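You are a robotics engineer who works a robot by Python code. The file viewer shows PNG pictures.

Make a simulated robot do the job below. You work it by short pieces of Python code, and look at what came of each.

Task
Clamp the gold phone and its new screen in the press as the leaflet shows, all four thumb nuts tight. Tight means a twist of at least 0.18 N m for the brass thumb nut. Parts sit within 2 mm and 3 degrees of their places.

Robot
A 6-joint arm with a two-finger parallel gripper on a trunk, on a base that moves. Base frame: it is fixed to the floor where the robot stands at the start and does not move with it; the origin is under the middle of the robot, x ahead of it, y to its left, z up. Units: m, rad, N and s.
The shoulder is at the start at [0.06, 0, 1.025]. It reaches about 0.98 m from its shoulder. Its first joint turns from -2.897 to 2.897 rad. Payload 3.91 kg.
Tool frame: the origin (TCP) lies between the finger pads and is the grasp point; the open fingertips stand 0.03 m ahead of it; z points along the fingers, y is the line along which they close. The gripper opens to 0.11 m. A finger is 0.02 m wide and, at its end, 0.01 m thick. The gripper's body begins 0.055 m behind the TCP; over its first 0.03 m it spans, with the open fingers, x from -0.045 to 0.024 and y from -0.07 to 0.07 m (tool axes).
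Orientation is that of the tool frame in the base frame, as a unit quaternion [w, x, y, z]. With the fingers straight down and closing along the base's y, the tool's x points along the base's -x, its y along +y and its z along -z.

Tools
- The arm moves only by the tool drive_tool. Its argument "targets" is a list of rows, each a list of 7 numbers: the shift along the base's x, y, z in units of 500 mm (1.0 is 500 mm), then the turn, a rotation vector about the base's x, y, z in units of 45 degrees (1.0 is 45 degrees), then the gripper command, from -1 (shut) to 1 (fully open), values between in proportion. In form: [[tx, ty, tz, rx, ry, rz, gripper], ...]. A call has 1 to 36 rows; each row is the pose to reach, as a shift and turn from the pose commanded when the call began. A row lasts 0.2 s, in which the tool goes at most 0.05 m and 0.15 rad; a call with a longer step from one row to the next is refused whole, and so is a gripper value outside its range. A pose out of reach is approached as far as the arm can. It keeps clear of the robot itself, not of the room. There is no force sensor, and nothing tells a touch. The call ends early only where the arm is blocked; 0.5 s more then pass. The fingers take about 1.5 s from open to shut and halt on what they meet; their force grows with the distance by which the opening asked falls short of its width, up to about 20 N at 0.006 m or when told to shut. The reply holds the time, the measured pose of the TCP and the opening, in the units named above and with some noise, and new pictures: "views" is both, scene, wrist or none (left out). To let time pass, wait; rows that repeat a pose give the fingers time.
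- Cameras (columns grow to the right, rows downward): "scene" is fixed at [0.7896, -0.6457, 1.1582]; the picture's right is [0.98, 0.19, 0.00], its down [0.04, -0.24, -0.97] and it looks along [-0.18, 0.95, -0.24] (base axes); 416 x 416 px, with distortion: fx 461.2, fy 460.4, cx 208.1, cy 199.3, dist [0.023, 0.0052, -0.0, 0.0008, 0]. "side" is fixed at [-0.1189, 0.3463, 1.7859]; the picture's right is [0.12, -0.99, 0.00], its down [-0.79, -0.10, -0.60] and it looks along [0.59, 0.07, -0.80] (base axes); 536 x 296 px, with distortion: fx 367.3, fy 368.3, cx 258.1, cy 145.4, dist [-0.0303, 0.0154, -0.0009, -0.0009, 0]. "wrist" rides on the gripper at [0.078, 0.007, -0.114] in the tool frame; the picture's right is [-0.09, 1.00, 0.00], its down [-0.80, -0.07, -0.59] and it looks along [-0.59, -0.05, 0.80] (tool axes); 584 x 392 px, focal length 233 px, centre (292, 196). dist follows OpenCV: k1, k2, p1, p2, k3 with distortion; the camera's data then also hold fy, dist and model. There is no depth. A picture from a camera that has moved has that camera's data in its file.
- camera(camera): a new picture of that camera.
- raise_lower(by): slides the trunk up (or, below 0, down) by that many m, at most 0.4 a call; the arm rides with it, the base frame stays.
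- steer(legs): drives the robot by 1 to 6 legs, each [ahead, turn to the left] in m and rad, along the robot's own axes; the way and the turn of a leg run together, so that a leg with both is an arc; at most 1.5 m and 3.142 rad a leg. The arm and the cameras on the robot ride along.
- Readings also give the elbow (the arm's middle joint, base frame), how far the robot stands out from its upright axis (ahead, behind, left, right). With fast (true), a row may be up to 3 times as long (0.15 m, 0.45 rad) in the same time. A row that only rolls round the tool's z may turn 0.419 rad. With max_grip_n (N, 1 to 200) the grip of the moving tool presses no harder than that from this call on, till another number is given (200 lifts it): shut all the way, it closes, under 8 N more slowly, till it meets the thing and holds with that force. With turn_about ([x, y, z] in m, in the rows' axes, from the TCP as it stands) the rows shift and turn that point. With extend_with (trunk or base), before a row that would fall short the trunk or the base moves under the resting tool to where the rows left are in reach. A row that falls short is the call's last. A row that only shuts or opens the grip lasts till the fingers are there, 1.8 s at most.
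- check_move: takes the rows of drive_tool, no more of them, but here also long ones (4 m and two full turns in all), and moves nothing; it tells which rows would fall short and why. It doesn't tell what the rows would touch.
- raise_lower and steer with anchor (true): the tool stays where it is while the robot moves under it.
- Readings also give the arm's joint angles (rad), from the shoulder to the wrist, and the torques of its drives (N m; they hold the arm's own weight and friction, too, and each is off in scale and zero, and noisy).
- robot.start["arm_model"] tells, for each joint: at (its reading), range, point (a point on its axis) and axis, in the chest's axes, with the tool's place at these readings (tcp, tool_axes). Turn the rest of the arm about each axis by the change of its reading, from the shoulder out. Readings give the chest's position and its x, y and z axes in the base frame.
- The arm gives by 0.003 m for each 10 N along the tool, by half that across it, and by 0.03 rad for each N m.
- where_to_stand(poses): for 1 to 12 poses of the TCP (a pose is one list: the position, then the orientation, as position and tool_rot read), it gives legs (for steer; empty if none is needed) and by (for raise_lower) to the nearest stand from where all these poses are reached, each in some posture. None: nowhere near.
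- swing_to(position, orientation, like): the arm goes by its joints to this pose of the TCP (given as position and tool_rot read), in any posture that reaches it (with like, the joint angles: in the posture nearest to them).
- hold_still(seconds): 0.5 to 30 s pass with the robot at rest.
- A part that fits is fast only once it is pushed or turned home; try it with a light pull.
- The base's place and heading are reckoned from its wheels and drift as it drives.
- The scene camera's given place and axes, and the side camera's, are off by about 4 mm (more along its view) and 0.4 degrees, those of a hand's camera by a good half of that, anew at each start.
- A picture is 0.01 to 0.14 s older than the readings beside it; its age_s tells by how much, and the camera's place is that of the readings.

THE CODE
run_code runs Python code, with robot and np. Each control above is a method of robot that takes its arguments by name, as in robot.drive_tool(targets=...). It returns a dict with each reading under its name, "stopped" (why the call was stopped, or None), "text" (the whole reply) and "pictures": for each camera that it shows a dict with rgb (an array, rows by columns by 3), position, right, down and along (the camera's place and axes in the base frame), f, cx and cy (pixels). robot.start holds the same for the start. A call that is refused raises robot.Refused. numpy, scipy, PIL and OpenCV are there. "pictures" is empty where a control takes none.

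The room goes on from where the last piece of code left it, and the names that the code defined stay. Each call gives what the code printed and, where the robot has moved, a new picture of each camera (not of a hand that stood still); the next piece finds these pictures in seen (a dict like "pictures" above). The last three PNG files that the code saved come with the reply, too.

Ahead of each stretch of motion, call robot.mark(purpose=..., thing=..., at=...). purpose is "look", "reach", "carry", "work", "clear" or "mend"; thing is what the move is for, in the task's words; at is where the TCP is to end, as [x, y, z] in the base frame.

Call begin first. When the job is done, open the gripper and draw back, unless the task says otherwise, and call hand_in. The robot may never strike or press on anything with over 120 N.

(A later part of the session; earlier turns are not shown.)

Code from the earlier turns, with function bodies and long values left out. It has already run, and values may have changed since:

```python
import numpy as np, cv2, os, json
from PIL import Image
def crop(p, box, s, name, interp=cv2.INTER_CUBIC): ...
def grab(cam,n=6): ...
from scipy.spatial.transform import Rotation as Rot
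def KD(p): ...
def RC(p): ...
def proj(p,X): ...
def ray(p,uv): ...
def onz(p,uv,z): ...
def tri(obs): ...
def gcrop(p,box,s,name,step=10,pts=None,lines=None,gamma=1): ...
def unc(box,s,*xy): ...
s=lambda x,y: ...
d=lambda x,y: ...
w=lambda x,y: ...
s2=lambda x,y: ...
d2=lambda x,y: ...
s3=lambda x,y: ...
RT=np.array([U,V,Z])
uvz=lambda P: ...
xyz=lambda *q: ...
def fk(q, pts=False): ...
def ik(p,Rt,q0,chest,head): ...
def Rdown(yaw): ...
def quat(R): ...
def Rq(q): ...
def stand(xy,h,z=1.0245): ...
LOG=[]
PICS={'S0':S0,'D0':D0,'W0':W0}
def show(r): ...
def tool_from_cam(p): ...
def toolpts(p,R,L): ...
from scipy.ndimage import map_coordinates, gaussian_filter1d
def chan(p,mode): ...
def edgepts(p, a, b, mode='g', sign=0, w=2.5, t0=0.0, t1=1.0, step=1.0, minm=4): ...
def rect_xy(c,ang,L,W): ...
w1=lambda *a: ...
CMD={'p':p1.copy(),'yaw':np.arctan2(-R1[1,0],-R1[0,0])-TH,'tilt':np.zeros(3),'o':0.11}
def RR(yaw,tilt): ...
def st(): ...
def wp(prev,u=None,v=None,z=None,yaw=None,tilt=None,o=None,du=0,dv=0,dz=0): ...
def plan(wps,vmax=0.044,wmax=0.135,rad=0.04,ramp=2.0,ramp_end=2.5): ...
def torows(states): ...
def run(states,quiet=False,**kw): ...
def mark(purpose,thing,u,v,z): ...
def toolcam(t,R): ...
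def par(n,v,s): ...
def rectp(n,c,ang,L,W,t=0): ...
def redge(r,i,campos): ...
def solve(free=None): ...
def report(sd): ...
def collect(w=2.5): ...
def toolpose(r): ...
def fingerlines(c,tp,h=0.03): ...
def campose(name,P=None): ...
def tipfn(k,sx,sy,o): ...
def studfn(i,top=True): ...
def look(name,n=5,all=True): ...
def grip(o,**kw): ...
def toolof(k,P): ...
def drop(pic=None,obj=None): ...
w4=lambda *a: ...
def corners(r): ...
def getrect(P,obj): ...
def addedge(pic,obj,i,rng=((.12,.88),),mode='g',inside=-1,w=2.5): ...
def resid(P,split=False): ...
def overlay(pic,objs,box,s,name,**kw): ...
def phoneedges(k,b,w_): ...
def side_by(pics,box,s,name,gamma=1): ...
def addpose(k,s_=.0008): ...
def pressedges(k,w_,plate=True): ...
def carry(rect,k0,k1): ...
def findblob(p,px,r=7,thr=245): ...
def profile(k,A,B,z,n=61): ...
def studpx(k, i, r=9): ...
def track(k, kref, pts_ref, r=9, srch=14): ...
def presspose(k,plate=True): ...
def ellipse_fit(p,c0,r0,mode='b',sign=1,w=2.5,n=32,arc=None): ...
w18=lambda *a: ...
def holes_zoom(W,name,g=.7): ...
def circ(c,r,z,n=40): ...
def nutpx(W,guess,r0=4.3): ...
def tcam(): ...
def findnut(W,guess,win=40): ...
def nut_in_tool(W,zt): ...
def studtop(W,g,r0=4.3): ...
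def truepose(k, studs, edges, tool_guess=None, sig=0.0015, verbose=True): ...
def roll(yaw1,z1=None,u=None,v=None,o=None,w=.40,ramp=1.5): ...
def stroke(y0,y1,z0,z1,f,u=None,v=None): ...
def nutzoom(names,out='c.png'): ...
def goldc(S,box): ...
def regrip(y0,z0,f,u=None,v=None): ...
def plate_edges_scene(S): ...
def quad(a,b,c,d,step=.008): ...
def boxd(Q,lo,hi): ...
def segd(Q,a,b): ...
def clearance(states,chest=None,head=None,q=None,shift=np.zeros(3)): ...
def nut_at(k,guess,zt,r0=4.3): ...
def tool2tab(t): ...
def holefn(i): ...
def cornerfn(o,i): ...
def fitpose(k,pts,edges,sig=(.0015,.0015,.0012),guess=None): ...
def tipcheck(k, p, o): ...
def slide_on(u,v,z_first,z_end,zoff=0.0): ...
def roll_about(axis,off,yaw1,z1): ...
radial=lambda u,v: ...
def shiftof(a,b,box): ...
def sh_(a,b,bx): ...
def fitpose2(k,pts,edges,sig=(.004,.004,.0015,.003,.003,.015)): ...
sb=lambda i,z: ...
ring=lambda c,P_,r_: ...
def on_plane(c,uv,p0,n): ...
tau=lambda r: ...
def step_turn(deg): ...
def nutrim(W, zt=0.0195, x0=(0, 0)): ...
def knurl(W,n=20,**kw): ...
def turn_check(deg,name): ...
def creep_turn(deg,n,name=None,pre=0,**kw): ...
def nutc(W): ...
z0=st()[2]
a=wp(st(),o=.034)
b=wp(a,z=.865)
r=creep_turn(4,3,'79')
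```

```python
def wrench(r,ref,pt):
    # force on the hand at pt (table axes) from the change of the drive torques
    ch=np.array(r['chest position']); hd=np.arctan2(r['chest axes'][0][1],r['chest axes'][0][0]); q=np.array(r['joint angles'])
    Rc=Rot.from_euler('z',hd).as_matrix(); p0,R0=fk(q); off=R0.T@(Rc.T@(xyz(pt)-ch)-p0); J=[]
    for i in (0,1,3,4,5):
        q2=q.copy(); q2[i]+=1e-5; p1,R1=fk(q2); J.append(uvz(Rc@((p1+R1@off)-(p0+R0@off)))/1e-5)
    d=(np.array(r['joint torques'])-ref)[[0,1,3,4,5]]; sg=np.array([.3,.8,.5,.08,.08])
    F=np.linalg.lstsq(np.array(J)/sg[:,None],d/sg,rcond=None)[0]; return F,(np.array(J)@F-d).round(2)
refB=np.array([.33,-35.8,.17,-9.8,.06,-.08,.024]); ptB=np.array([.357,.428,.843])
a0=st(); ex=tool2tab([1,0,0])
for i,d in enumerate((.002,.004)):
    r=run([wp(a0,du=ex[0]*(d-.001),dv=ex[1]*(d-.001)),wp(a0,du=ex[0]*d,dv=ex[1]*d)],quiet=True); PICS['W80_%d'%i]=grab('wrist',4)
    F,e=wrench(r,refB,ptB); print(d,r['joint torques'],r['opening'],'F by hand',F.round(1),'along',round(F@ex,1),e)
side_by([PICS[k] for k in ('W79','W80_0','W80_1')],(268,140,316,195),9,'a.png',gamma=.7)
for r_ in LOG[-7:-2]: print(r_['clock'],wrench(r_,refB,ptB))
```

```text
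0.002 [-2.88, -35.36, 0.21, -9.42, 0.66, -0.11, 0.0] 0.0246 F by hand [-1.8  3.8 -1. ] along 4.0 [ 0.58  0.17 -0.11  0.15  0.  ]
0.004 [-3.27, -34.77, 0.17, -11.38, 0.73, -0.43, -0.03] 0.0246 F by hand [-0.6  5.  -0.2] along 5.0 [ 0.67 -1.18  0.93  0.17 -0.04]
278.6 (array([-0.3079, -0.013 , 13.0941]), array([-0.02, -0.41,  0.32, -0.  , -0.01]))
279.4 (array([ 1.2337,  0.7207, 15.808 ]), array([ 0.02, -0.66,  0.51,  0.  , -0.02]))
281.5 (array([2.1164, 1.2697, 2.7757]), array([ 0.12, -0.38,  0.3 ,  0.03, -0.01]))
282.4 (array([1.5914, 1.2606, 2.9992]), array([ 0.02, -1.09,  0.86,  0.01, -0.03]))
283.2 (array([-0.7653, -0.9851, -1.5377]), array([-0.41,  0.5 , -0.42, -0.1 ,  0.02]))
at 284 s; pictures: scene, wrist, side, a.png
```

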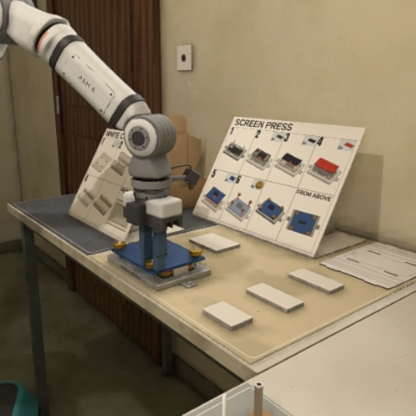

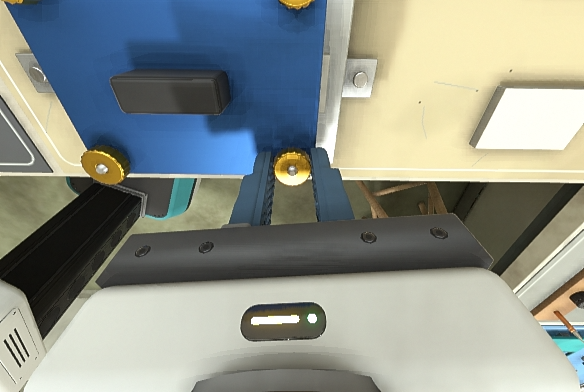

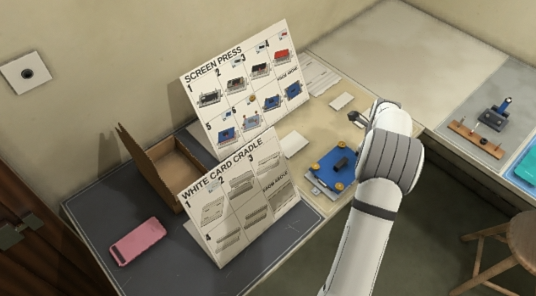

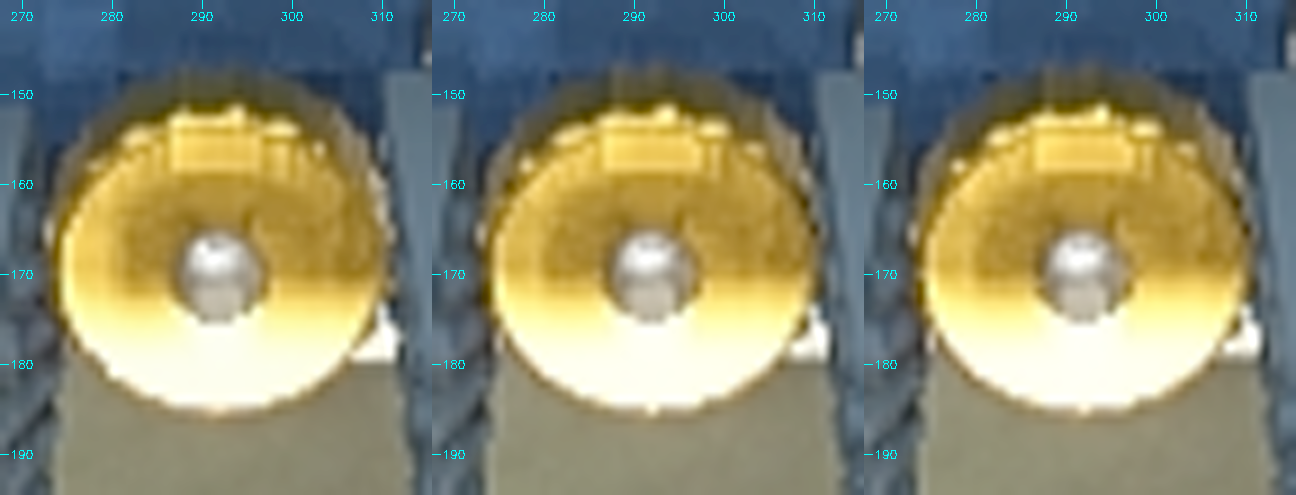

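```python
for r_ in LOG[-12:]:
    R=RT@Rq(r_['tool_rot']); print(r_['clock'],(uvz(r_['position'])*1000).round(1),'z-axis',(R[:2,2]*1000).round(1),'q',r_['joint angles'],'chest',r_['chest position'],r_['chest axes'][2])
print(st())
for a_,b_ in (('W79','W80_0'),('W79','W80_1')):
    print([sh_(a_,b_,bx) for bx in [(275,145,310,190),(335,50,385,105),(460,80,584,160),(360,180,450,212),(0,215,60,290)]])
print(robot.start['text'])
```

```text
272.5 [357.  427.6 865.2] z-axis [-0.6 -4. ] q [0.679, 0.805, 0.0, 1.449, -0.002, 0.89, 1.459] chest [-0.1104, 0.2236, 1.024] [0.0001, 0.0, 1.0]
274.5 [356.8 427.6 865.3] z-axis [0. 0.] q [0.681, 0.803, 0.0, 1.454, 0.002, 0.883, 1.539] chest [-0.1101, 0.2235, 1.024] [0.0004, 0.0, 1.0]
275.6 [357.1 427.1 865.6] z-axis [0.5 1.9] q [0.682, 0.803, 0.0, 1.454, 0.003, 0.885, 1.621] chest [-0.1103, 0.2235, 1.0241] [0.0002, 0.0, 1.0]
277.0 [357.1 426.7 865.8] z-axis [-1.9  0.6] q [0.681, 0.805, 0.0, 1.449, 0.002, 0.894, 1.716] chest [-0.1102, 0.2236, 1.0241] [0.0002, 0.0, 1.0]
278.1 [356.9 426.6 866.1] z-axis [ 3.2 -3.2] q [0.679, 0.799, 0.0, 1.456, -0.003, 0.883, 1.808] chest [-0.11, 0.2236, 1.024] [0.0005, 0.0001, 1.0]
278.6 [357.  426.7 866.1] z-axis [ 3.2 -3.2] q [0.679, 0.801, 0.0, 1.454, -0.003, 0.888, 1.812] chest [-0.1099, 0.223, 1.0248] [0.0008, -0.0001, 1.0]
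279.4 [357.1 426.6 869.7] z-axis [ 3.2 -3.2] q [0.679, 0.796, 0.0, 1.45, -0.005, 0.895, 1.813] chest [-0.1099, 0.223, 1.0249] [0.0008, -0.0001, 1.0]
281.5 [357.7 426.8 865.8] z-axis [ 1.9 -0.6] q [0.679, 0.803, 0.0, 1.452, -0.003, 0.887, 1.812] chest [-0.111, 0.2225, 1.0248] [0.0, 0.0, 1.0]
282.4 [357.6 427.2 865.9] z-axis [0. 0.] q [0.681, 0.803, 0.0, 1.45, 0.0, 0.887, 1.862] chest [-0.111, 0.2225, 1.0248] [0.0, 0.0, 1.0]
283.2 [357.6 427.2 866. ] z-axis [-0.7 -1.9] q [0.681, 0.803, 0.0, 1.45, 0.002, 0.888, 1.927] chest [-0.1107, 0.2225, 1.0249] [0.0003, 0.0001, 1.0]
283.8 [357.6 427.4 866. ] z-axis [ 0.4 -4.5] q [0.679, 0.805, 0.0, 1.449, -0.003, 0.89, 1.934] chest [-0.111, 0.2222, 1.0249] [-0.0001, -0.0003, 1.0]
284.3 [357.6 427.4 866. ] z-axis [-0.4 -6.3] q [0.677, 0.805, 0.0, 1.447, -0.005, 0.892, 1.936] chest [-0.1112, 0.2221, 1.0249] [-0.0002, -0.0004, 1.0]
[ 0.3567  0.4321  0.865  -1.4769  0.      0.      0.      0.    ]
[[-0.04, -0.11], [-0.61, -0.75], [0.72, -2.36], [1.2, -1.02], [2.65, 1.19]]
[[0.01, -0.13], [-0.58, -0.9], [0.8, -2.56], [1.11, -1.25], [2.75, 0.96]]
clock: 0.0
position: [0.4011, 0.0067, 1.061]
tool_rot: [0.0, 0.0, 1.0, 0.0]
opening: 0.1102
joint angles: [-0.021, -0.079, 0.0, 2.197, 0.0, 1.023, 0.021]
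joint torques: [0.44, -11.7, 0.15, -10.49, 0.06, -0.03, 0.03]
elbow: [0.0673, 0.0006, 1.4266]
trunk travel left (down, up): [-0.45, 0.16]
robot x, y, heading: [-0.002, -0.0007, 0.0]
stands out: [0.447, 0.26, 0.267, 0.263]
chest position: [0.0006, 0.0001, 1.0245]
chest axes: [[1.0, 0.0, 0.0], [0.0, 1.0, 0.0], [0.0, 0.0, 1.0]]
at 284 s; pictures: none, as the robot has not moved
```

```python
def nutcentre(W,zt=.0195):
    I=W['rgb'].astype(float); G=(I[...,0]-I[...,2])/(I.sum(2)+30); L=I.mean(2); tc=tcam(); best=None
    # centre from the dark/grey ring round the stud (gold begins at r=3.3 mm)
    A_=np.linspace(0,2*np.pi,40,endpoint=False); A_=A_[np.cos(A_)>-.3]
    for x in np.arange(-.003,.0031,.0002):
        for y in np.arange(-.001,.0011,.0002):
            f=lambda r_:map_coordinates(G,proj(tc,np.c_[x+r_*np.cos(A_),y+r_*np.sin(A_),np.full(len(A_),zt)])[:,::-1].T,order=1).mean()
            s_=f(.0039)-f(.0027)
            if best is None or s_>best[0]: best=(s_,x,y)
    return best[1:]
def unwrap_nut(W,zt=.0195):
    x,y=nutcentre(W,zt); A_=np.radians(np.arange(-90,270,.5)); rr=np.arange(.0095,.0165,.0001)
    P_=proj(tcam(),np.stack([x+rr[:,None]*np.cos(A_),y+rr[:,None]*np.sin(A_),np.full((len(rr),len(A_)),zt)],-1).reshape(-1,3))
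    return np.stack([map_coordinates(W['rgb'][...,c_].astype(float),[P_[:,1],P_[:,0]],order=3).reshape(len(rr),-1) for c_ in range(3)],-1),A_,rr,(x,y)
def knurl2(W):
    U_,A_,rr,c0=unwrap_nut(W); L=U_[...,0]+U_[...,1]*.5-U_[...,2]; out=[]
    for (a0,a1),(r0,r1) in (((-54,54),(.0117,.0130)),((126,234),(.0118,.0130))):
        m=(A_>=np.radians(a0))&(A_<=np.radians(a1)); s_=L[(rr>=r0)&(rr<=r1)].mean(0); s_=s_-gaussian_filter1d(s_,14); w_=np.hanning(m.sum())**.5
        z_=(s_[m]*w_*np.exp(20j*A_[m])).sum()/w_.sum()*2; out.append((round(float(np.degrees(np.angle(z_))/20%18),1),round(float(abs(z_)),1)))
    return out
ks=['65','66','67_1','67_2','67_3','68','69_1','69_2','69_3','69_4','70_0','70_1','70_2','71','72','73','74','75','76_0','77','78','79','80_1']
ims=[]
for k in ks:
    print(k,knurl2(PICS['W'+k])); U_=unwrap_nut(PICS['W'+k])[0][10:50][::-1]; U_=np.clip(U_,0,255).astype(np.uint8).copy(); U_=cv2.resize(U_,None,fx=2,fy=1); cv2.putText(U_,k,(660,25),0,.5,(0,255,255),1); ims.append(U_)
Image.fromarray(np.vstack(ims)).save('a.png')
```

```text
65 [(14.7, 12.0), (13.3, 6.6)]
66 [(14.7, 5.0), (9.6, 2.1)]
67_1 [(11.1, 19.3), (10.2, 3.0)]
67_2 [(14.9, 21.5), (2.6, 1.3)]
67_3 [(11.9, 14.9), (3.7, 6.7)]
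68 [(3.6, 12.4), (1.9, 0.9)]
69_1 [(2.6, 10.8), (4.5, 4.0)]
69_2 [(0.6, 12.2), (4.7, 3.3)]
69_3 [(17.0, 5.6), (1.5, 3.7)]
69_4 [(13.9, 4.7), (0.8, 4.8)]
70_0 [(16.3, 6.1), (17.2, 4.1)]
70_1 [(14.5, 8.1), (6.0, 6.3)]
70_2 [(7.6, 6.5), (9.4, 5.6)]
71 [(3.7, 2.5), (5.4, 4.8)]
72 [(11.4, 0.2), (15.0, 6.8)]
73 [(4.8, 1.9), (7.3, 4.5)]
74 [(2.4, 7.6), (13.8, 2.9)]
75 [(14.9, 16.7), (7.2, 2.8)]
76_0 [(14.2, 16.4), (5.8, 3.1)]
77 [(16.3, 18.0), (15.5, 4.4)]
78 [(15.0, 20.2), (9.5, 3.7)]
79 [(10.7, 20.3), (6.3, 4.9)]
80_1 [(9.5, 22.4), (7.1, 5.4)]
at 284 s; pictures: a.png
```

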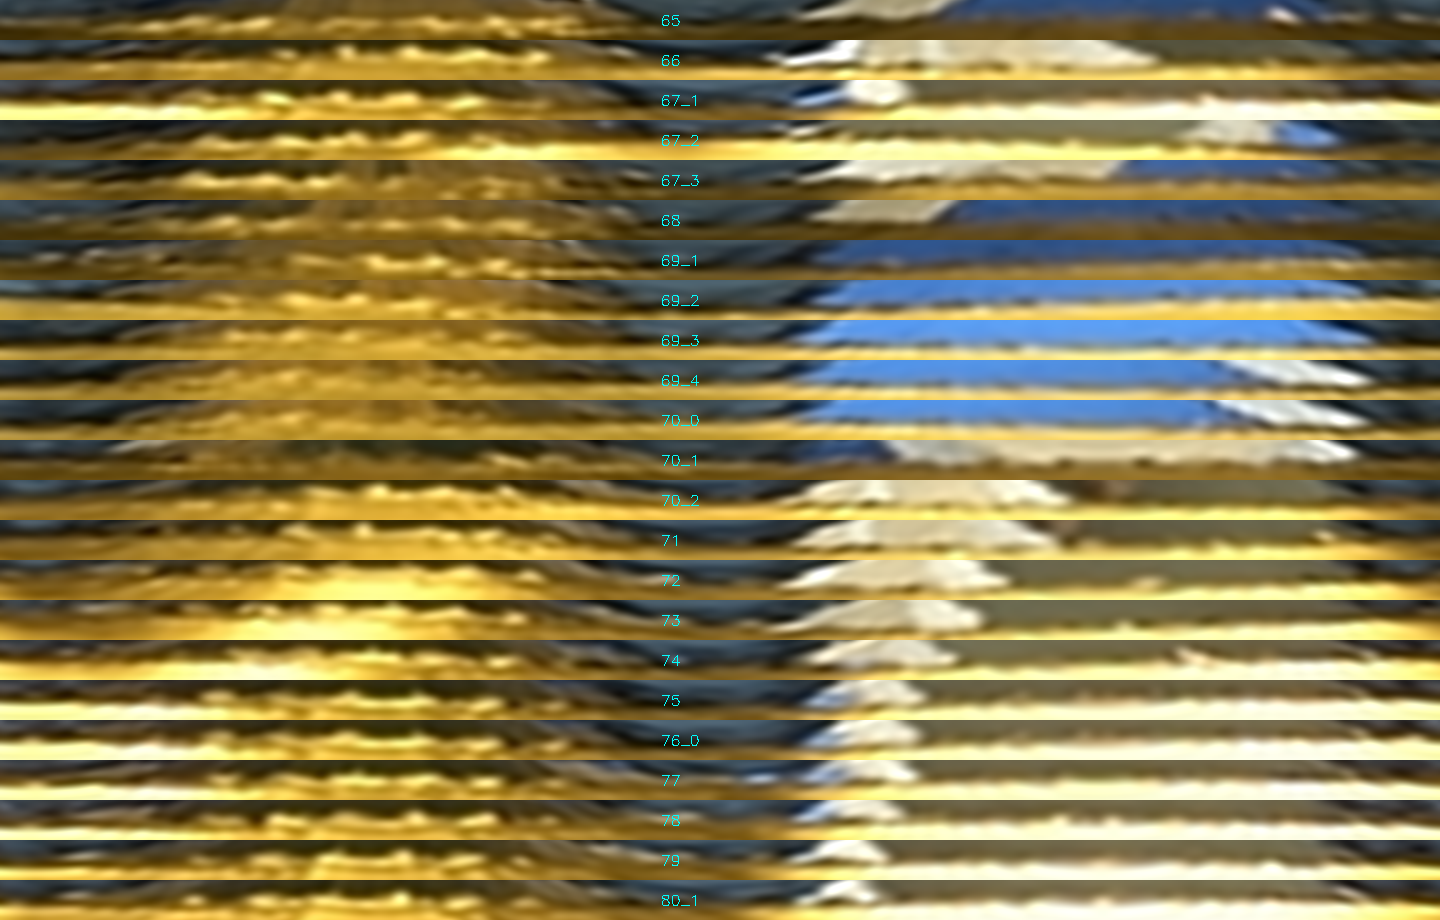

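```python
NUT={'B':(.3570,.4281),'D':(.2338,.5250),'A':(.2332,.4293),'C':(.3575,.5238)}
ZG=.8655
def transfer(n,yaw0,zup=.897,go=True,purpose='reach'):
    u,v=NUT[n]; a=st(); y=np.degrees(a[3]); cur=min(NUT,key=lambda k:np.hypot(*(a[:2]-NUT[k]))); first=wp(a,u=NUT[cur][0],v=NUT[cur][1],o=.037)
    keep=dict(CMD); CMD.update(p=xyz(first[:3]),o=.037)
    f=.16
    S_=plan([dict(z=zup,yaw=y+(yaw0-y)*f),dict(u=u,v=v,yaw=y+(yaw0-y)*(1-f)),dict(z=ZG,yaw=yaw0)],rad=.012,wmax=.147,vmax=.04,ramp=1.2,ramp_end=2)
    CMD.update(keep); S_=[wp(a,o=.037),first]+S_ if np.hypot(*(a[:2]-NUT[cur]))>.001 else [first]+S_
    S_.append(wp(S_[-1],o=0.0)); clearance(S_); print(len(S_),'rows')
    if go:
        mark(purpose,'thumb nut',u,v,ZG); return run(S_)
    return S_
def phases(W):
    c0=nutcentre(W); k1=knurl(W,x0=c0); k2=knurl2(W); return k1,k2[0],(np.array(c0)*1000).round(1).tolist()
def seg(deg,name):
    a=st(); n=max(1,int(np.ceil(deg/23.9))); b=wp(a,yaw=np.degrees(a[3])-deg)
    assert radial(*a[:2])-np.degrees(b[3])<168
    r=run([a+(b-a)*(i+1)/n for i in range(n)],quiet=True); PICS['W'+name]=grab('wrist',6)
    print(name,'t',r['clock'],'yaw',round(np.degrees(CMD['yaw']),1),'tau6',tau(r),'open',r['opening'],phases(PICS['W'+name])); return r
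def strip(ks,name='a.png',s=7): side_by([PICS['W'+k] for k in ks],(269,141,315,189),s,name,gamma=.75)
r=transfer('D',10); W=look('81'); print(phases(W)); print(plate_edges_scene(PICS['S81']))
mark('work','thumb nut',*NUT['D'],ZG)
seg(27,'81_1'); seg(27,'81_2'); strip(['81','81_1','81_2'],s=9)
```

```text
handle/fingers 8mm@6  cradle/camera 35mm@11  cradle/body 60mm@14  handle/body 62mm@14  cradle/flange 68mm@14  handle/motor 73mm@14
  q min [0.428  0.6584 0.     1.4421 0.     0.7831 0.5325 0.    ] 
  q max [0.6765 0.8087 0.     1.6561 0.     0.9326 1.9414 0.    ]
16 rows
t 288.6 pos [0.5185, 0.2479, 0.8653] uvz [0.2342 0.5248 0.8653] open 0.0252 stopped None
  yaw(table) 10.13 z-axis(uv) [-0.0027  0.001 ] q [0.433, 0.698, 0.0, 1.66, 0.002, 0.784, 0.524] tau [-0.83, -32.67, 0.22, -9.81, 0.33, -0.19, 0.03]
  cmd [0.2338 0.525  0.8655] 10.0
cam-tool - reported mm [-0.8  0.4  3.6] rot mrad [ 2.3 -0.6  1.4] reported - cmd mm [ 0.4 -0.2 -0.2]
([(16.5, 0.1), (13.8, 0.12)], (15.5, 6.7), [-1.0, 0.2])
{'back': [241.56, 250.46], 'right': [271.19, 260.16], 'front': [260.32, 271.32]}
81_1 t 289.5 yaw -17.0 tau6 0.08 open 0.0252 ([(16.6, 0.08), (15.6, 0.13)], (14.7, 9.5), [-0.8, 0.2])
81_2 t 290.6 yaw -44.0 tau6 0.04 open 0.0252 ([(13.8, 0.06), (0.2, 0.13)], (0.4, 5.2), [-1.4, -0.4])
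at 291 s; pictures: scene, wrist, side, a.png
```

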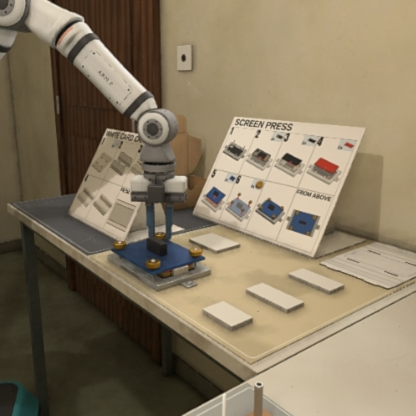

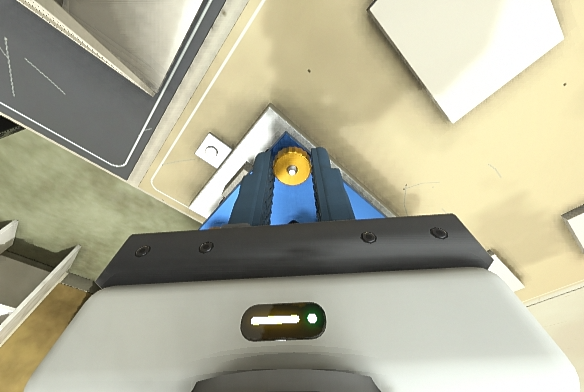

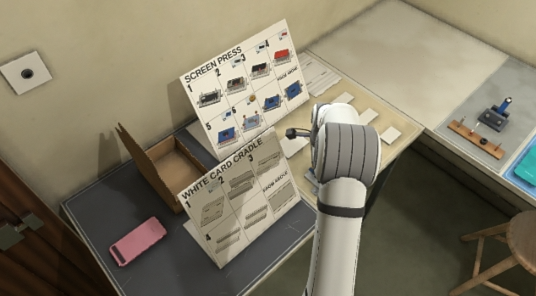

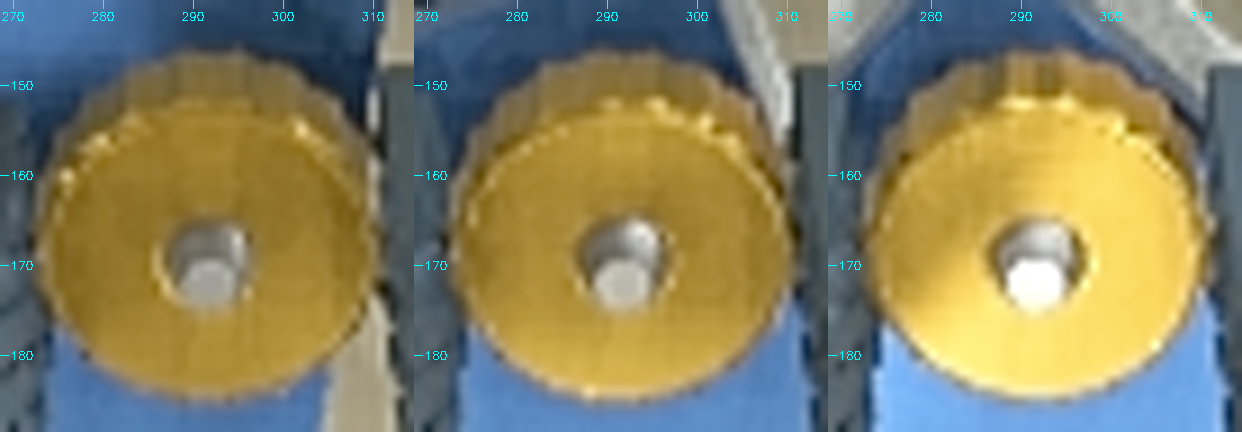

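```python
seg(27,'81_3'); seg(27,'81_4'); strip(['81_2','81_3','81_4'],s=9)
```

```text
81_3 t 291.4 yaw -71.0 tau6 0.09 open 0.0244 ([(4.1, 0.09), (15.7, 0.03)], (17.4, 11.7), [-0.6, 0.6])
81_4 t 292.1 yaw -98.0 tau6 0.14 open 0.0244 ([(16.3, 0.07), (3.6, 0.14)], (3.5, 10.1), [-0.6, -1.0])
at 292 s; pictures: scene, wrist, side, a.png
```

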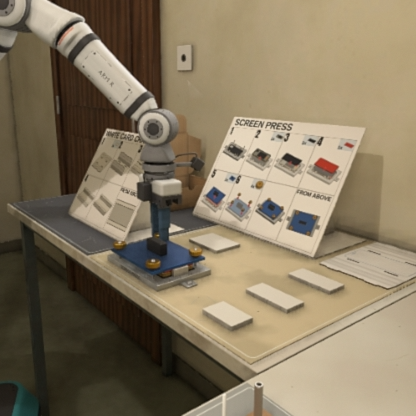

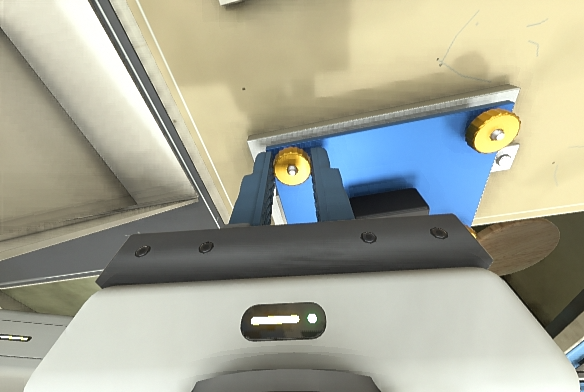

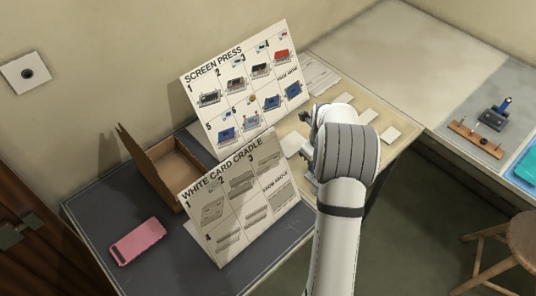

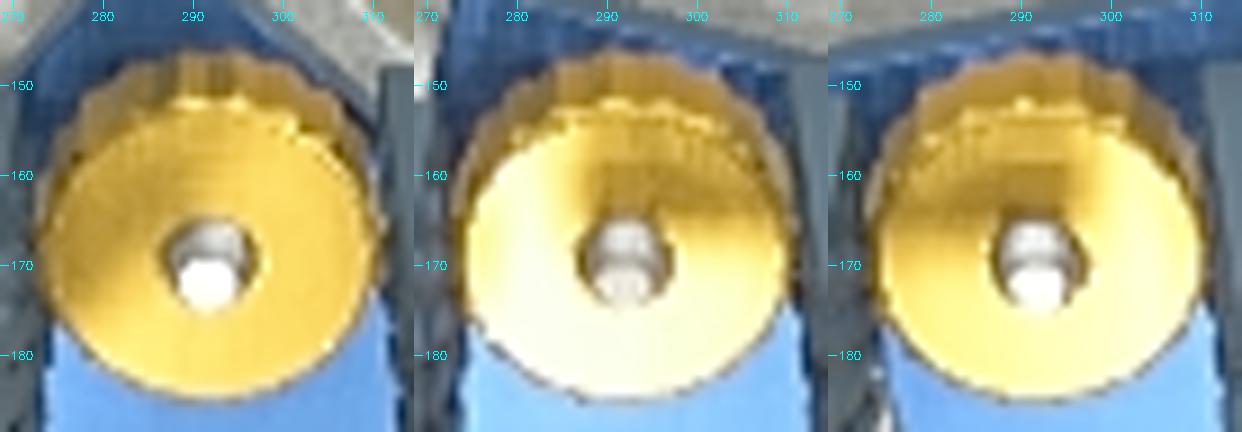

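```python
_nc=nutcentre
def nutcentre(W,zt=.0195):
    I=W['rgb'].astype(float); G=(I[...,0]-I[...,2])/(I.sum(2)+30); tc=tcam(); y=-.0002
    A_=np.radians(np.linspace(150,210,25)); rr=np.arange(.008,.017,.00005); E=[]
    for a in A_:
        P_=proj(tc,np.c_[rr*np.cos(a),y+rr*np.sin(a),np.full(len(rr),zt)]); g=-gaussian_filter1d(map_coordinates(G,[P_[:,1],P_[:,0]],order=3),8,order=1,mode='nearest'); E.append((rr[np.argmax(g)]-.0124)/np.cos(a))
    return float(np.clip(np.median(E),-.003,.003)),y
for k in ['65','66','67_1','67_2','67_3','68','69_1','69_2','69_3','69_4','70_0','70_1','70_2','71','72','73','74','75','77','78','79','81','81_1','81_2','81_3','81_4']: print(k,phases(PICS['W'+k]))
side_by([PICS['W'+k] for k in ['81','81_1','81_2','81_3','81_4']],(270,143,314,160),14,'a.png',gamma=.8)
```

```text
65 ([(12.4, 0.16), (15.6, 0.11)], (14.6, 12.0), [0.8, -0.2])
66 ([(11.3, 0.14), (13.8, 0.16)], (15.1, 12.0), [0.1, -0.2])
67_1 ([(12.0, 0.08), (4.0, 0.3)], (6.6, 1.0), [-0.9, -0.2])
67_2 ([(3.1, 0.04), (0.3, 0.05)], (10.2, 8.4), [-0.3, -0.2])
67_3 ([(13.9, 0.13), (13.8, 0.07)], (12.5, 11.5), [0.2, -0.2])
68 ([(4.0, 0.04), (4.6, 0.17)], (4.8, 11.5), [0.0, -0.2])
69_1 ([(2.5, 0.08), (2.0, 0.16)], (4.7, 9.0), [-0.3, -0.2])
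69_2 ([(1.5, 0.07), (3.4, 0.13)], (3.3, 11.4), [-0.3, -0.2])
69_3 ([(1.3, 0.07), (0.5, 0.09)], (0.7, 10.9), [-0.3, -0.2])
69_4 ([(0.9, 0.1), (0.8, 0.11)], (16.1, 6.7), [-0.3, -0.2])
70_0 ([(0.5, 0.08), (0.8, 0.1)], (16.1, 7.8), [-0.3, -0.2])
70_1 ([(14.2, 0.19), (12.3, 0.09)], (14.9, 8.8), [-0.8, -0.2])
70_2 ([(3.8, 0.17), (1.6, 0.03)], (9.0, 4.1), [-2.1, -0.2])
71 ([(14.9, 0.21), (17.7, 0.08)], (8.8, 3.0), [-2.3, -0.2])
72 ([(11.7, 0.1), (13.3, 0.16)], (0.9, 2.2), [-2.4, -0.2])
73 ([(7.0, 0.09), (9.5, 0.11)], (16.5, 2.3), [-1.8, -0.2])
74 ([(13.7, 0.0), (17.5, 0.16)], (10.5, 2.8), [-1.8, -0.2])
75 ([(15.4, 0.1), (11.8, 0.13)], (12.2, 6.1), [-1.7, -0.2])
77 ([(13.7, 0.08), (11.1, 0.23)], (5.6, 1.7), [-2.0, -0.2])
78 ([(12.0, 0.12), (7.2, 0.11)], (13.3, 1.9), [-2.4, -0.2])
79 ([(12.4, 0.05), (17.1, 0.13)], (11.5, 4.7), [-2.6, -0.2])
81 ([(14.8, 0.09), (16.2, 0.13)], (17.4, 7.5), [-1.0, -0.2])
81_1 ([(15.1, 0.07), (16.8, 0.17)], (17.0, 6.1), [-1.2, -0.2])
81_2 ([(14.7, 0.07), (16.9, 0.1)], (15.9, 8.7), [-1.0, -0.2])
81_3 ([(2.2, 0.07), (0.1, 0.01)], (4.3, 7.2), [-1.1, -0.2])
81_4 ([(1.0, 0.08), (0.6, 0.15)], (17.6, 6.5), [-1.1, -0.2])
at 292 s; pictures: a.png
```

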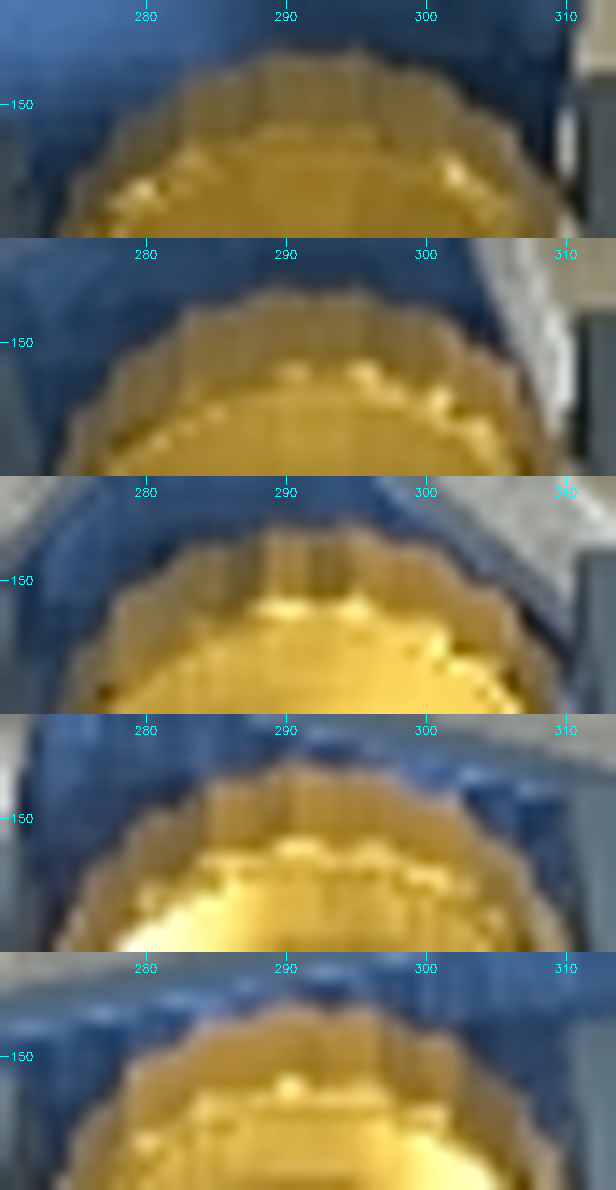

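```python
seg(27,'81_5'); strip(['81_3','81_4','81_5'],s=9); W=look('82'); print(plate_edges_scene(PICS['S82']))
side_by([PICS['W56'],W],(440,0,584,190),4,'c.png')
gcrop(PICS['S82'],(100,215,230,300),8,'b.png')
```

```text
81_5 t 292.9 yaw -125.0 tau6 0.17 open 0.0244 ([(17.0, 0.09), (15.1, 0.09)], (14.9, 9.8), [-1.3, -0.2])
cam-tool - reported mm [-1.  -0.5  2.3] rot mrad [-1.2  1.6 -0.6] reported - cmd mm [ 0.6  0.2 -0.5]
{'back': [241.67, 250.52], 'right': [271.1, 260.29], 'front': [260.36, 271.3]}
at 293 s; pictures: scene, wrist, side, a.png, c.png, b.png
```

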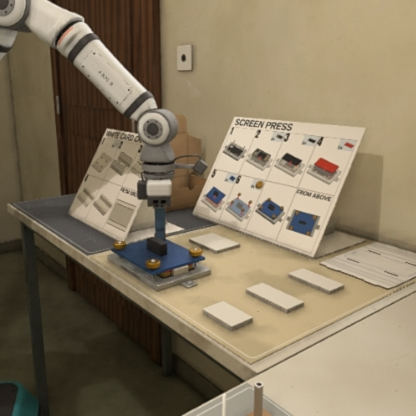

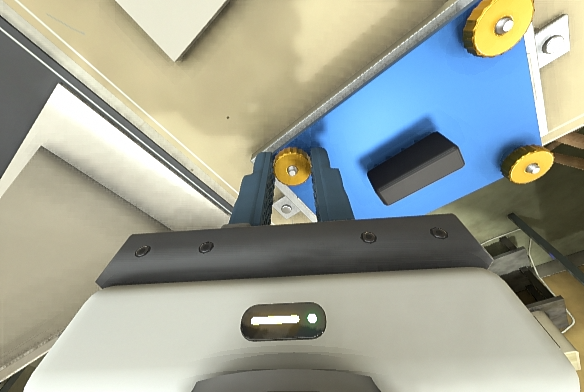

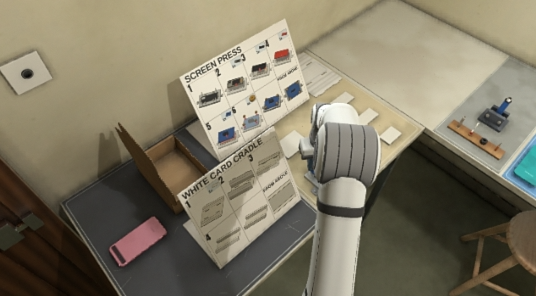

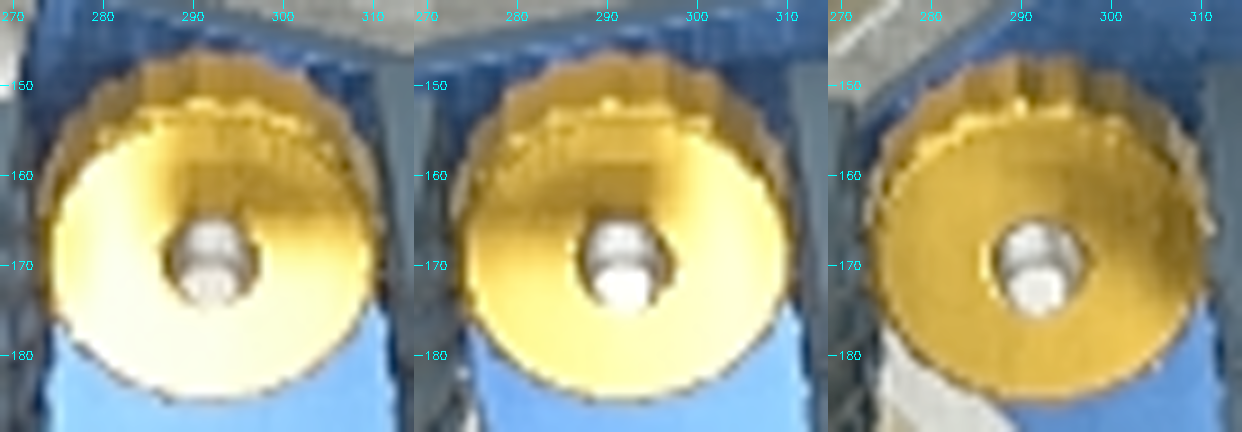

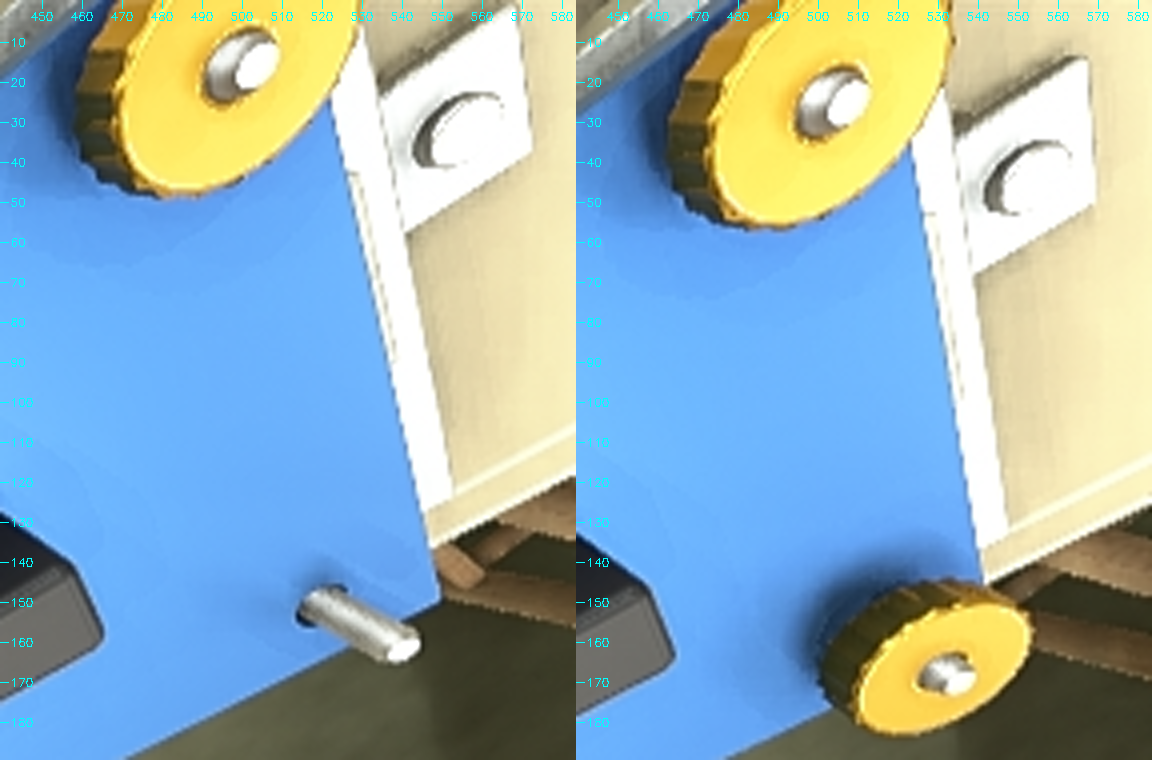

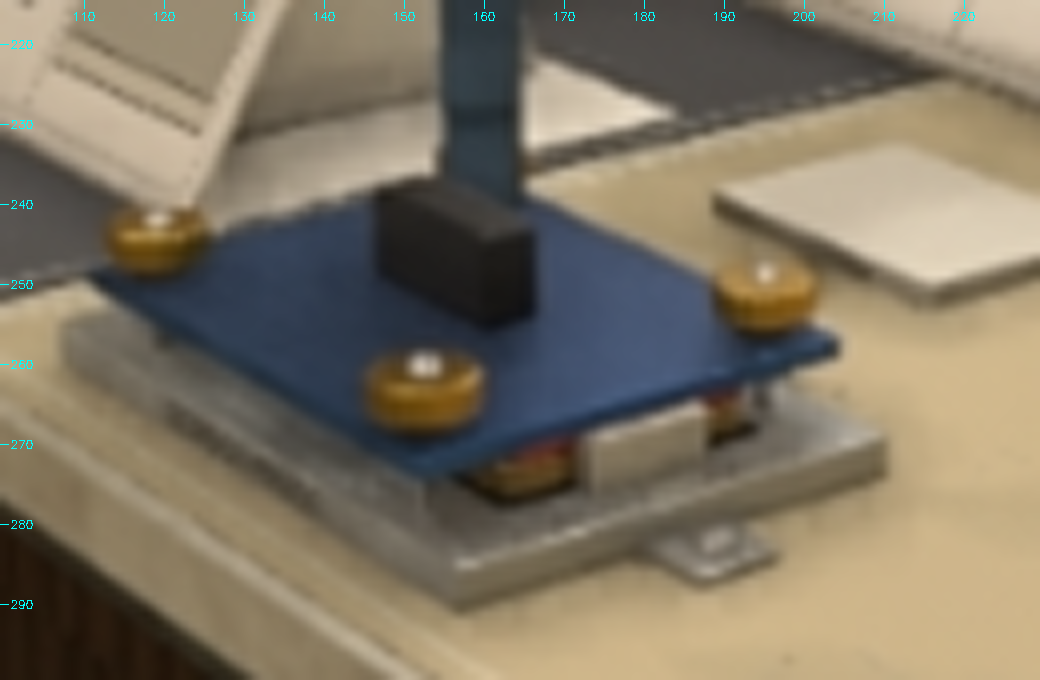

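```python
def transfer(n,yaw0,zup=.897,purpose='reach',w=.36):
    u,v=NUT[n]; a=st(); y=np.degrees(a[3]); first=wp(a,o=.037); f=.2
    def build(w,y1):
        keep=dict(CMD); CMD.update(o=.037)
        S_=plan([dict(z=zup,yaw=y+(y1-y)*f),dict(u=u,v=v,yaw=y+(y1-y)*(1-f)),dict(z=ZG,yaw=y1)],rad=.012,wmax=w,vmax=.04,ramp=1.2,ramp_end=2)
        if abs(y1-yaw0)>.01:
            CMD.update(p=xyz(u,v,ZG),yaw=np.radians(y1)); S_+=roll(yaw0)
        CMD.update(keep); return [first]+S_+[wp(S_[-1],o=0.0)]
    mark(purpose,'thumb nut',u,v,ZG)
    S_=build(w,yaw0); clearance(S_); print(len(S_),'rows')
    try: return run(S_)
    except robot.Refused as e:
        print('refused:',e); S_=build(.147,y+np.clip(yaw0-y,-110,110)); clearance(S_); print(len(S_),'rows'); return run(S_)
yA0=radial(*NUT['A'])+166
r=transfer('A',yA0); W=look('83'); print(phases(W)); print(plate_edges_scene(PICS['S83']))
strip(['83'],s=9)
```

```text
handle/fingers 10mm@12  cradle/body 25mm@0  cradle/camera 28mm@5  cradle/fingers 59mm@3  handle/body 62mm@0  cradle/flange 68mm@0
  q min [ 0.4287  0.5502  0.      1.6493  0.      0.6781 -2.8949  0.    ] 
  q max [0.5691 0.7016 0.     1.8678 0.     0.8346 2.888  0.    ]
20 rows
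refused: row 3 steps farther than a row can; nothing moved
handle/fingers 8mm@7  cradle/body 25mm@0  cradle/camera 57mm@7  cradle/fingers 59mm@3  handle/body 62mm@0  cradle/flange 68mm@0
  q min [ 0.4287  0.5493  0.      1.6508  0.      0.6781 -2.8949  0.    ] 
  q max [0.5691 0.7016 0.     1.8678 0.     0.8328 2.888  0.    ]
28 rows
t 299.9 pos [0.4557, 0.1754, 0.8668] uvz [0.2334 0.4289 0.8668] open 0.0244 stopped None
  yaw(table) 198.25 z-axis(uv) [-0.0017 -0.001 ] q [0.572, 0.595, 0.0, 1.866, -0.002, 0.684, -2.897] tau [-0.3, -29.27, 0.19, -8.34, 0.21, -0.14, 0.06]
  cmd [0.2332 0.4293 0.8655] 198.29
cam-tool - reported mm [-0.1  0.5  0.3] rot mrad [-1.8 -0.1  2.7] reported - cmd mm [ 0.2 -0.4  1.3]
([(5.8, 0.24), (7.3, 0.03)], (5.4, 20.0), [-1.3, -0.2])
{'back': [241.68, 250.52], 'right': [271.02, 260.31], 'front': [260.13, 271.13]}
at 300 s; pictures: scene, wrist, side, a.png
```

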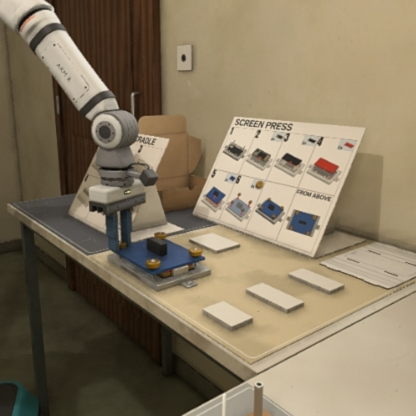

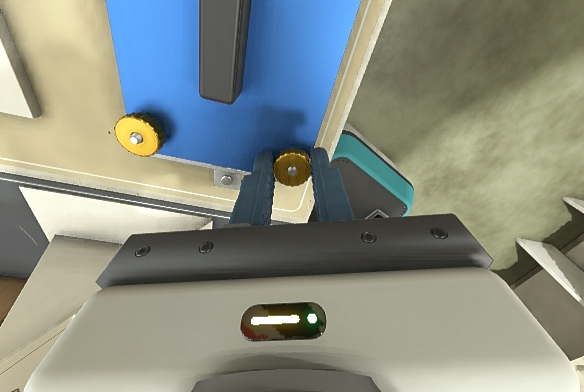

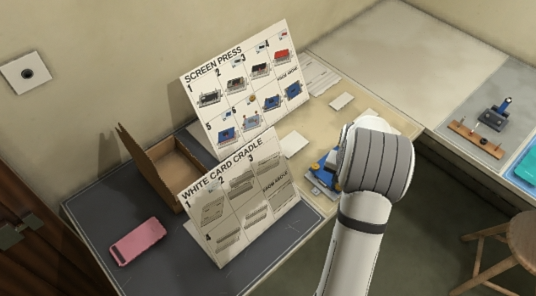

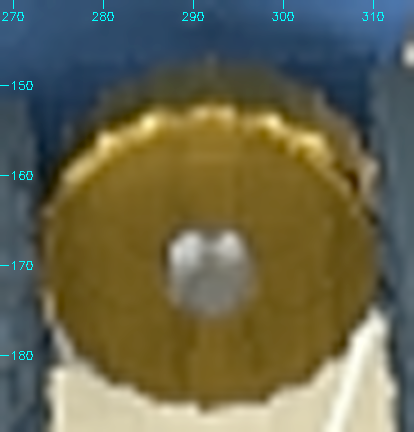

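```python
mark('work','thumb nut',*NUT['A'],ZG)
seg(119,'83_1'); ks=['83','83_1']
for i in range(2,5):
    r=seg(27,'83_%d'%i); ks.append('83_%d'%i)
    if tau(r)>.11: break
strip(ks,s=6)
```

```text
83_1 t 301.4 yaw 79.3 tau6 0.05 open 0.0244 ([(5.4, 0.08), (3.5, 0.11)], (3.2, 5.8), [-1.7, -0.2])
83_2 t 302.2 yaw 52.3 tau6 0.08 open 0.0244 ([(5.8, 0.08), (3.3, 0.18)], (4.7, 1.7), [-1.8, -0.2])
83_3 t 303.1 yaw 25.3 tau6 0.08 open 0.0244 ([(6.4, 0.11), (3.3, 0.07)], (10.5, 2.3), [-1.7, -0.2])
83_4 t 303.9 yaw -1.7 tau6 0.01 open 0.0244 ([(5.1, 0.11), (17.7, 0.18)], (7.6, 3.7), [-1.6, -0.2])
at 304 s; pictures: scene, wrist, side, a.png
```

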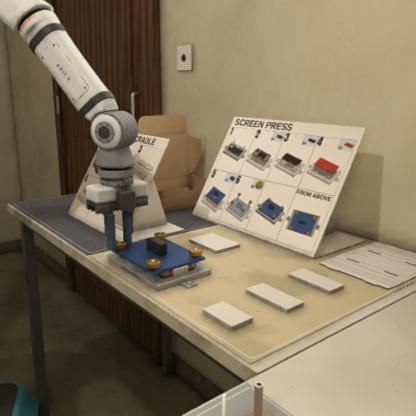

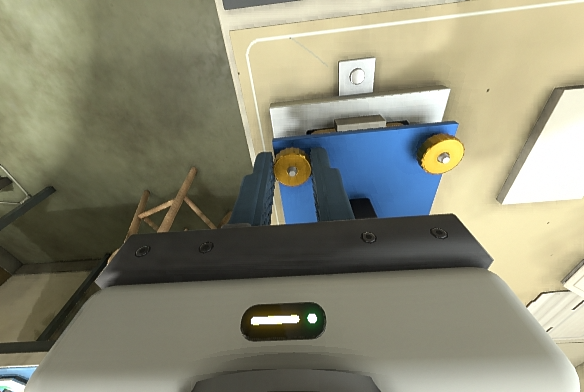

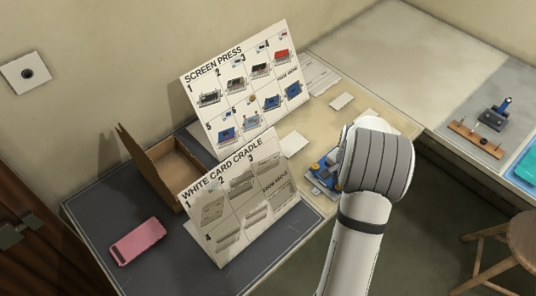

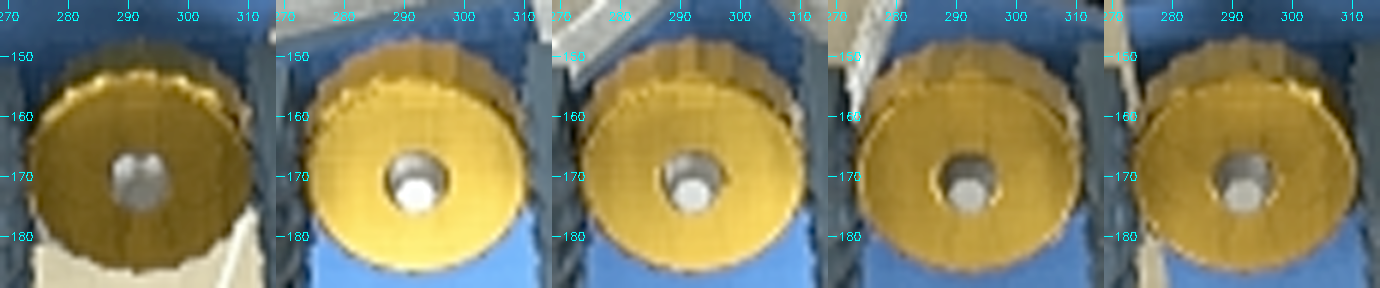

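```python
ks=['83_4']; ph0=phases(PICS['W83_4'])[0][0][0]
for i in range(5,9):
    r=seg(27,'83_%d'%i); ks.append('83_%d'%i); ph=phases(PICS['W83_%d'%i])[0][0][0]; dph=(ph-ph0+4)%18-4; ph0=ph
    if tau(r)>.115 or abs(dph)>3.5: break
strip(ks,s=6); PICS['S84']=grab('scene',5); print(plate_edges_scene(PICS['S84']))
```

```text
83_5 t 304.7 yaw -28.7 tau6 0.07 open 0.0244 ([(5.5, 0.18), (5.0, 0.07)], (5.8, 10.9), [-1.8, -0.2])
83_6 t 306.1 yaw -55.7 tau6 0.03 open 0.0244 ([(17.9, 0.03), (4.7, 0.08)], (9.2, 1.8), [-2.5, -0.2])
{'back': [241.68, 250.43], 'right': [271.06, 260.25], 'front': [260.12, 271.11]}
at 306 s; pictures: scene, wrist, side, a.png
```

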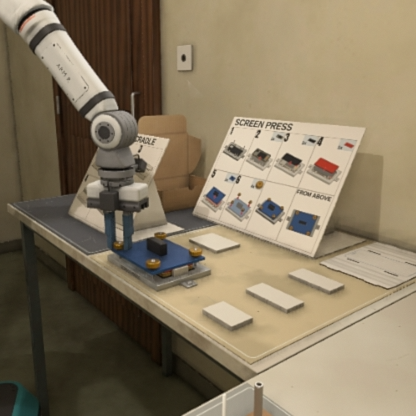

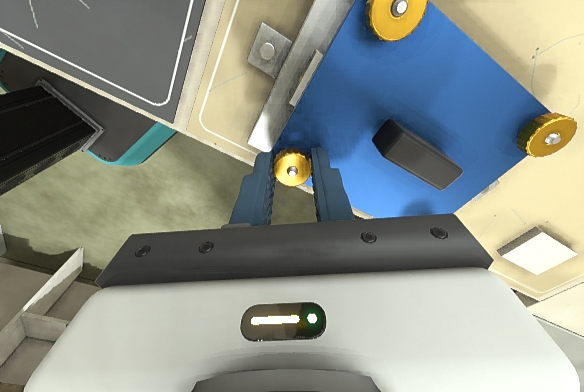

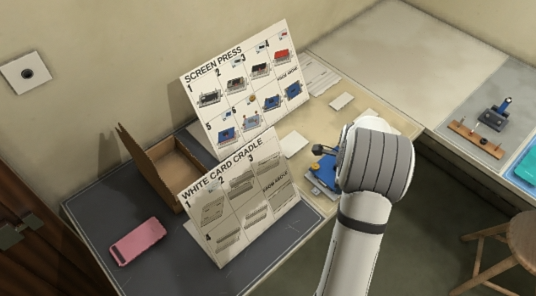

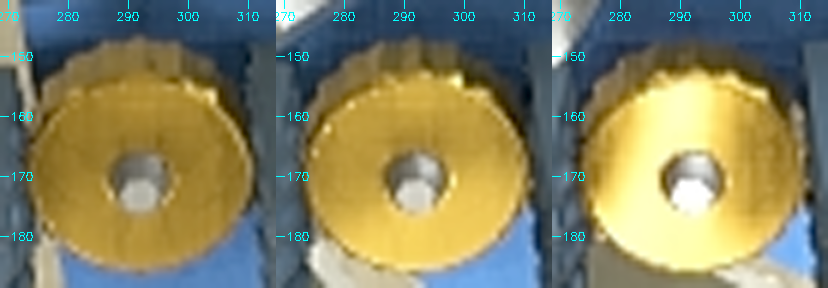

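```python
ks=['83_6']
for i in range(7,10):
    r=seg(26,'83_%d'%i); ks.append('83_%d'%i)
    if tau(r)>.13 or r['opening']>.0246: break
strip(ks,s=7); PICS['S84']=grab('scene',5); print(plate_edges_scene(PICS['S84'])); gcrop(PICS['S84'],(100,215,230,300),8,'b.png')
```

```text
83_7 t 306.9 yaw -81.7 tau6 0.08 open 0.0251 ([(9.6, 0.05), (3.8, 0.16)], (13.0, 2.8), [-1.8, -0.2])
{'back': [241.66, 250.54], 'right': [271.16, 260.31], 'front': [260.1, 271.18]}
at 307 s; pictures: scene, wrist, side, a.png, b.png
```

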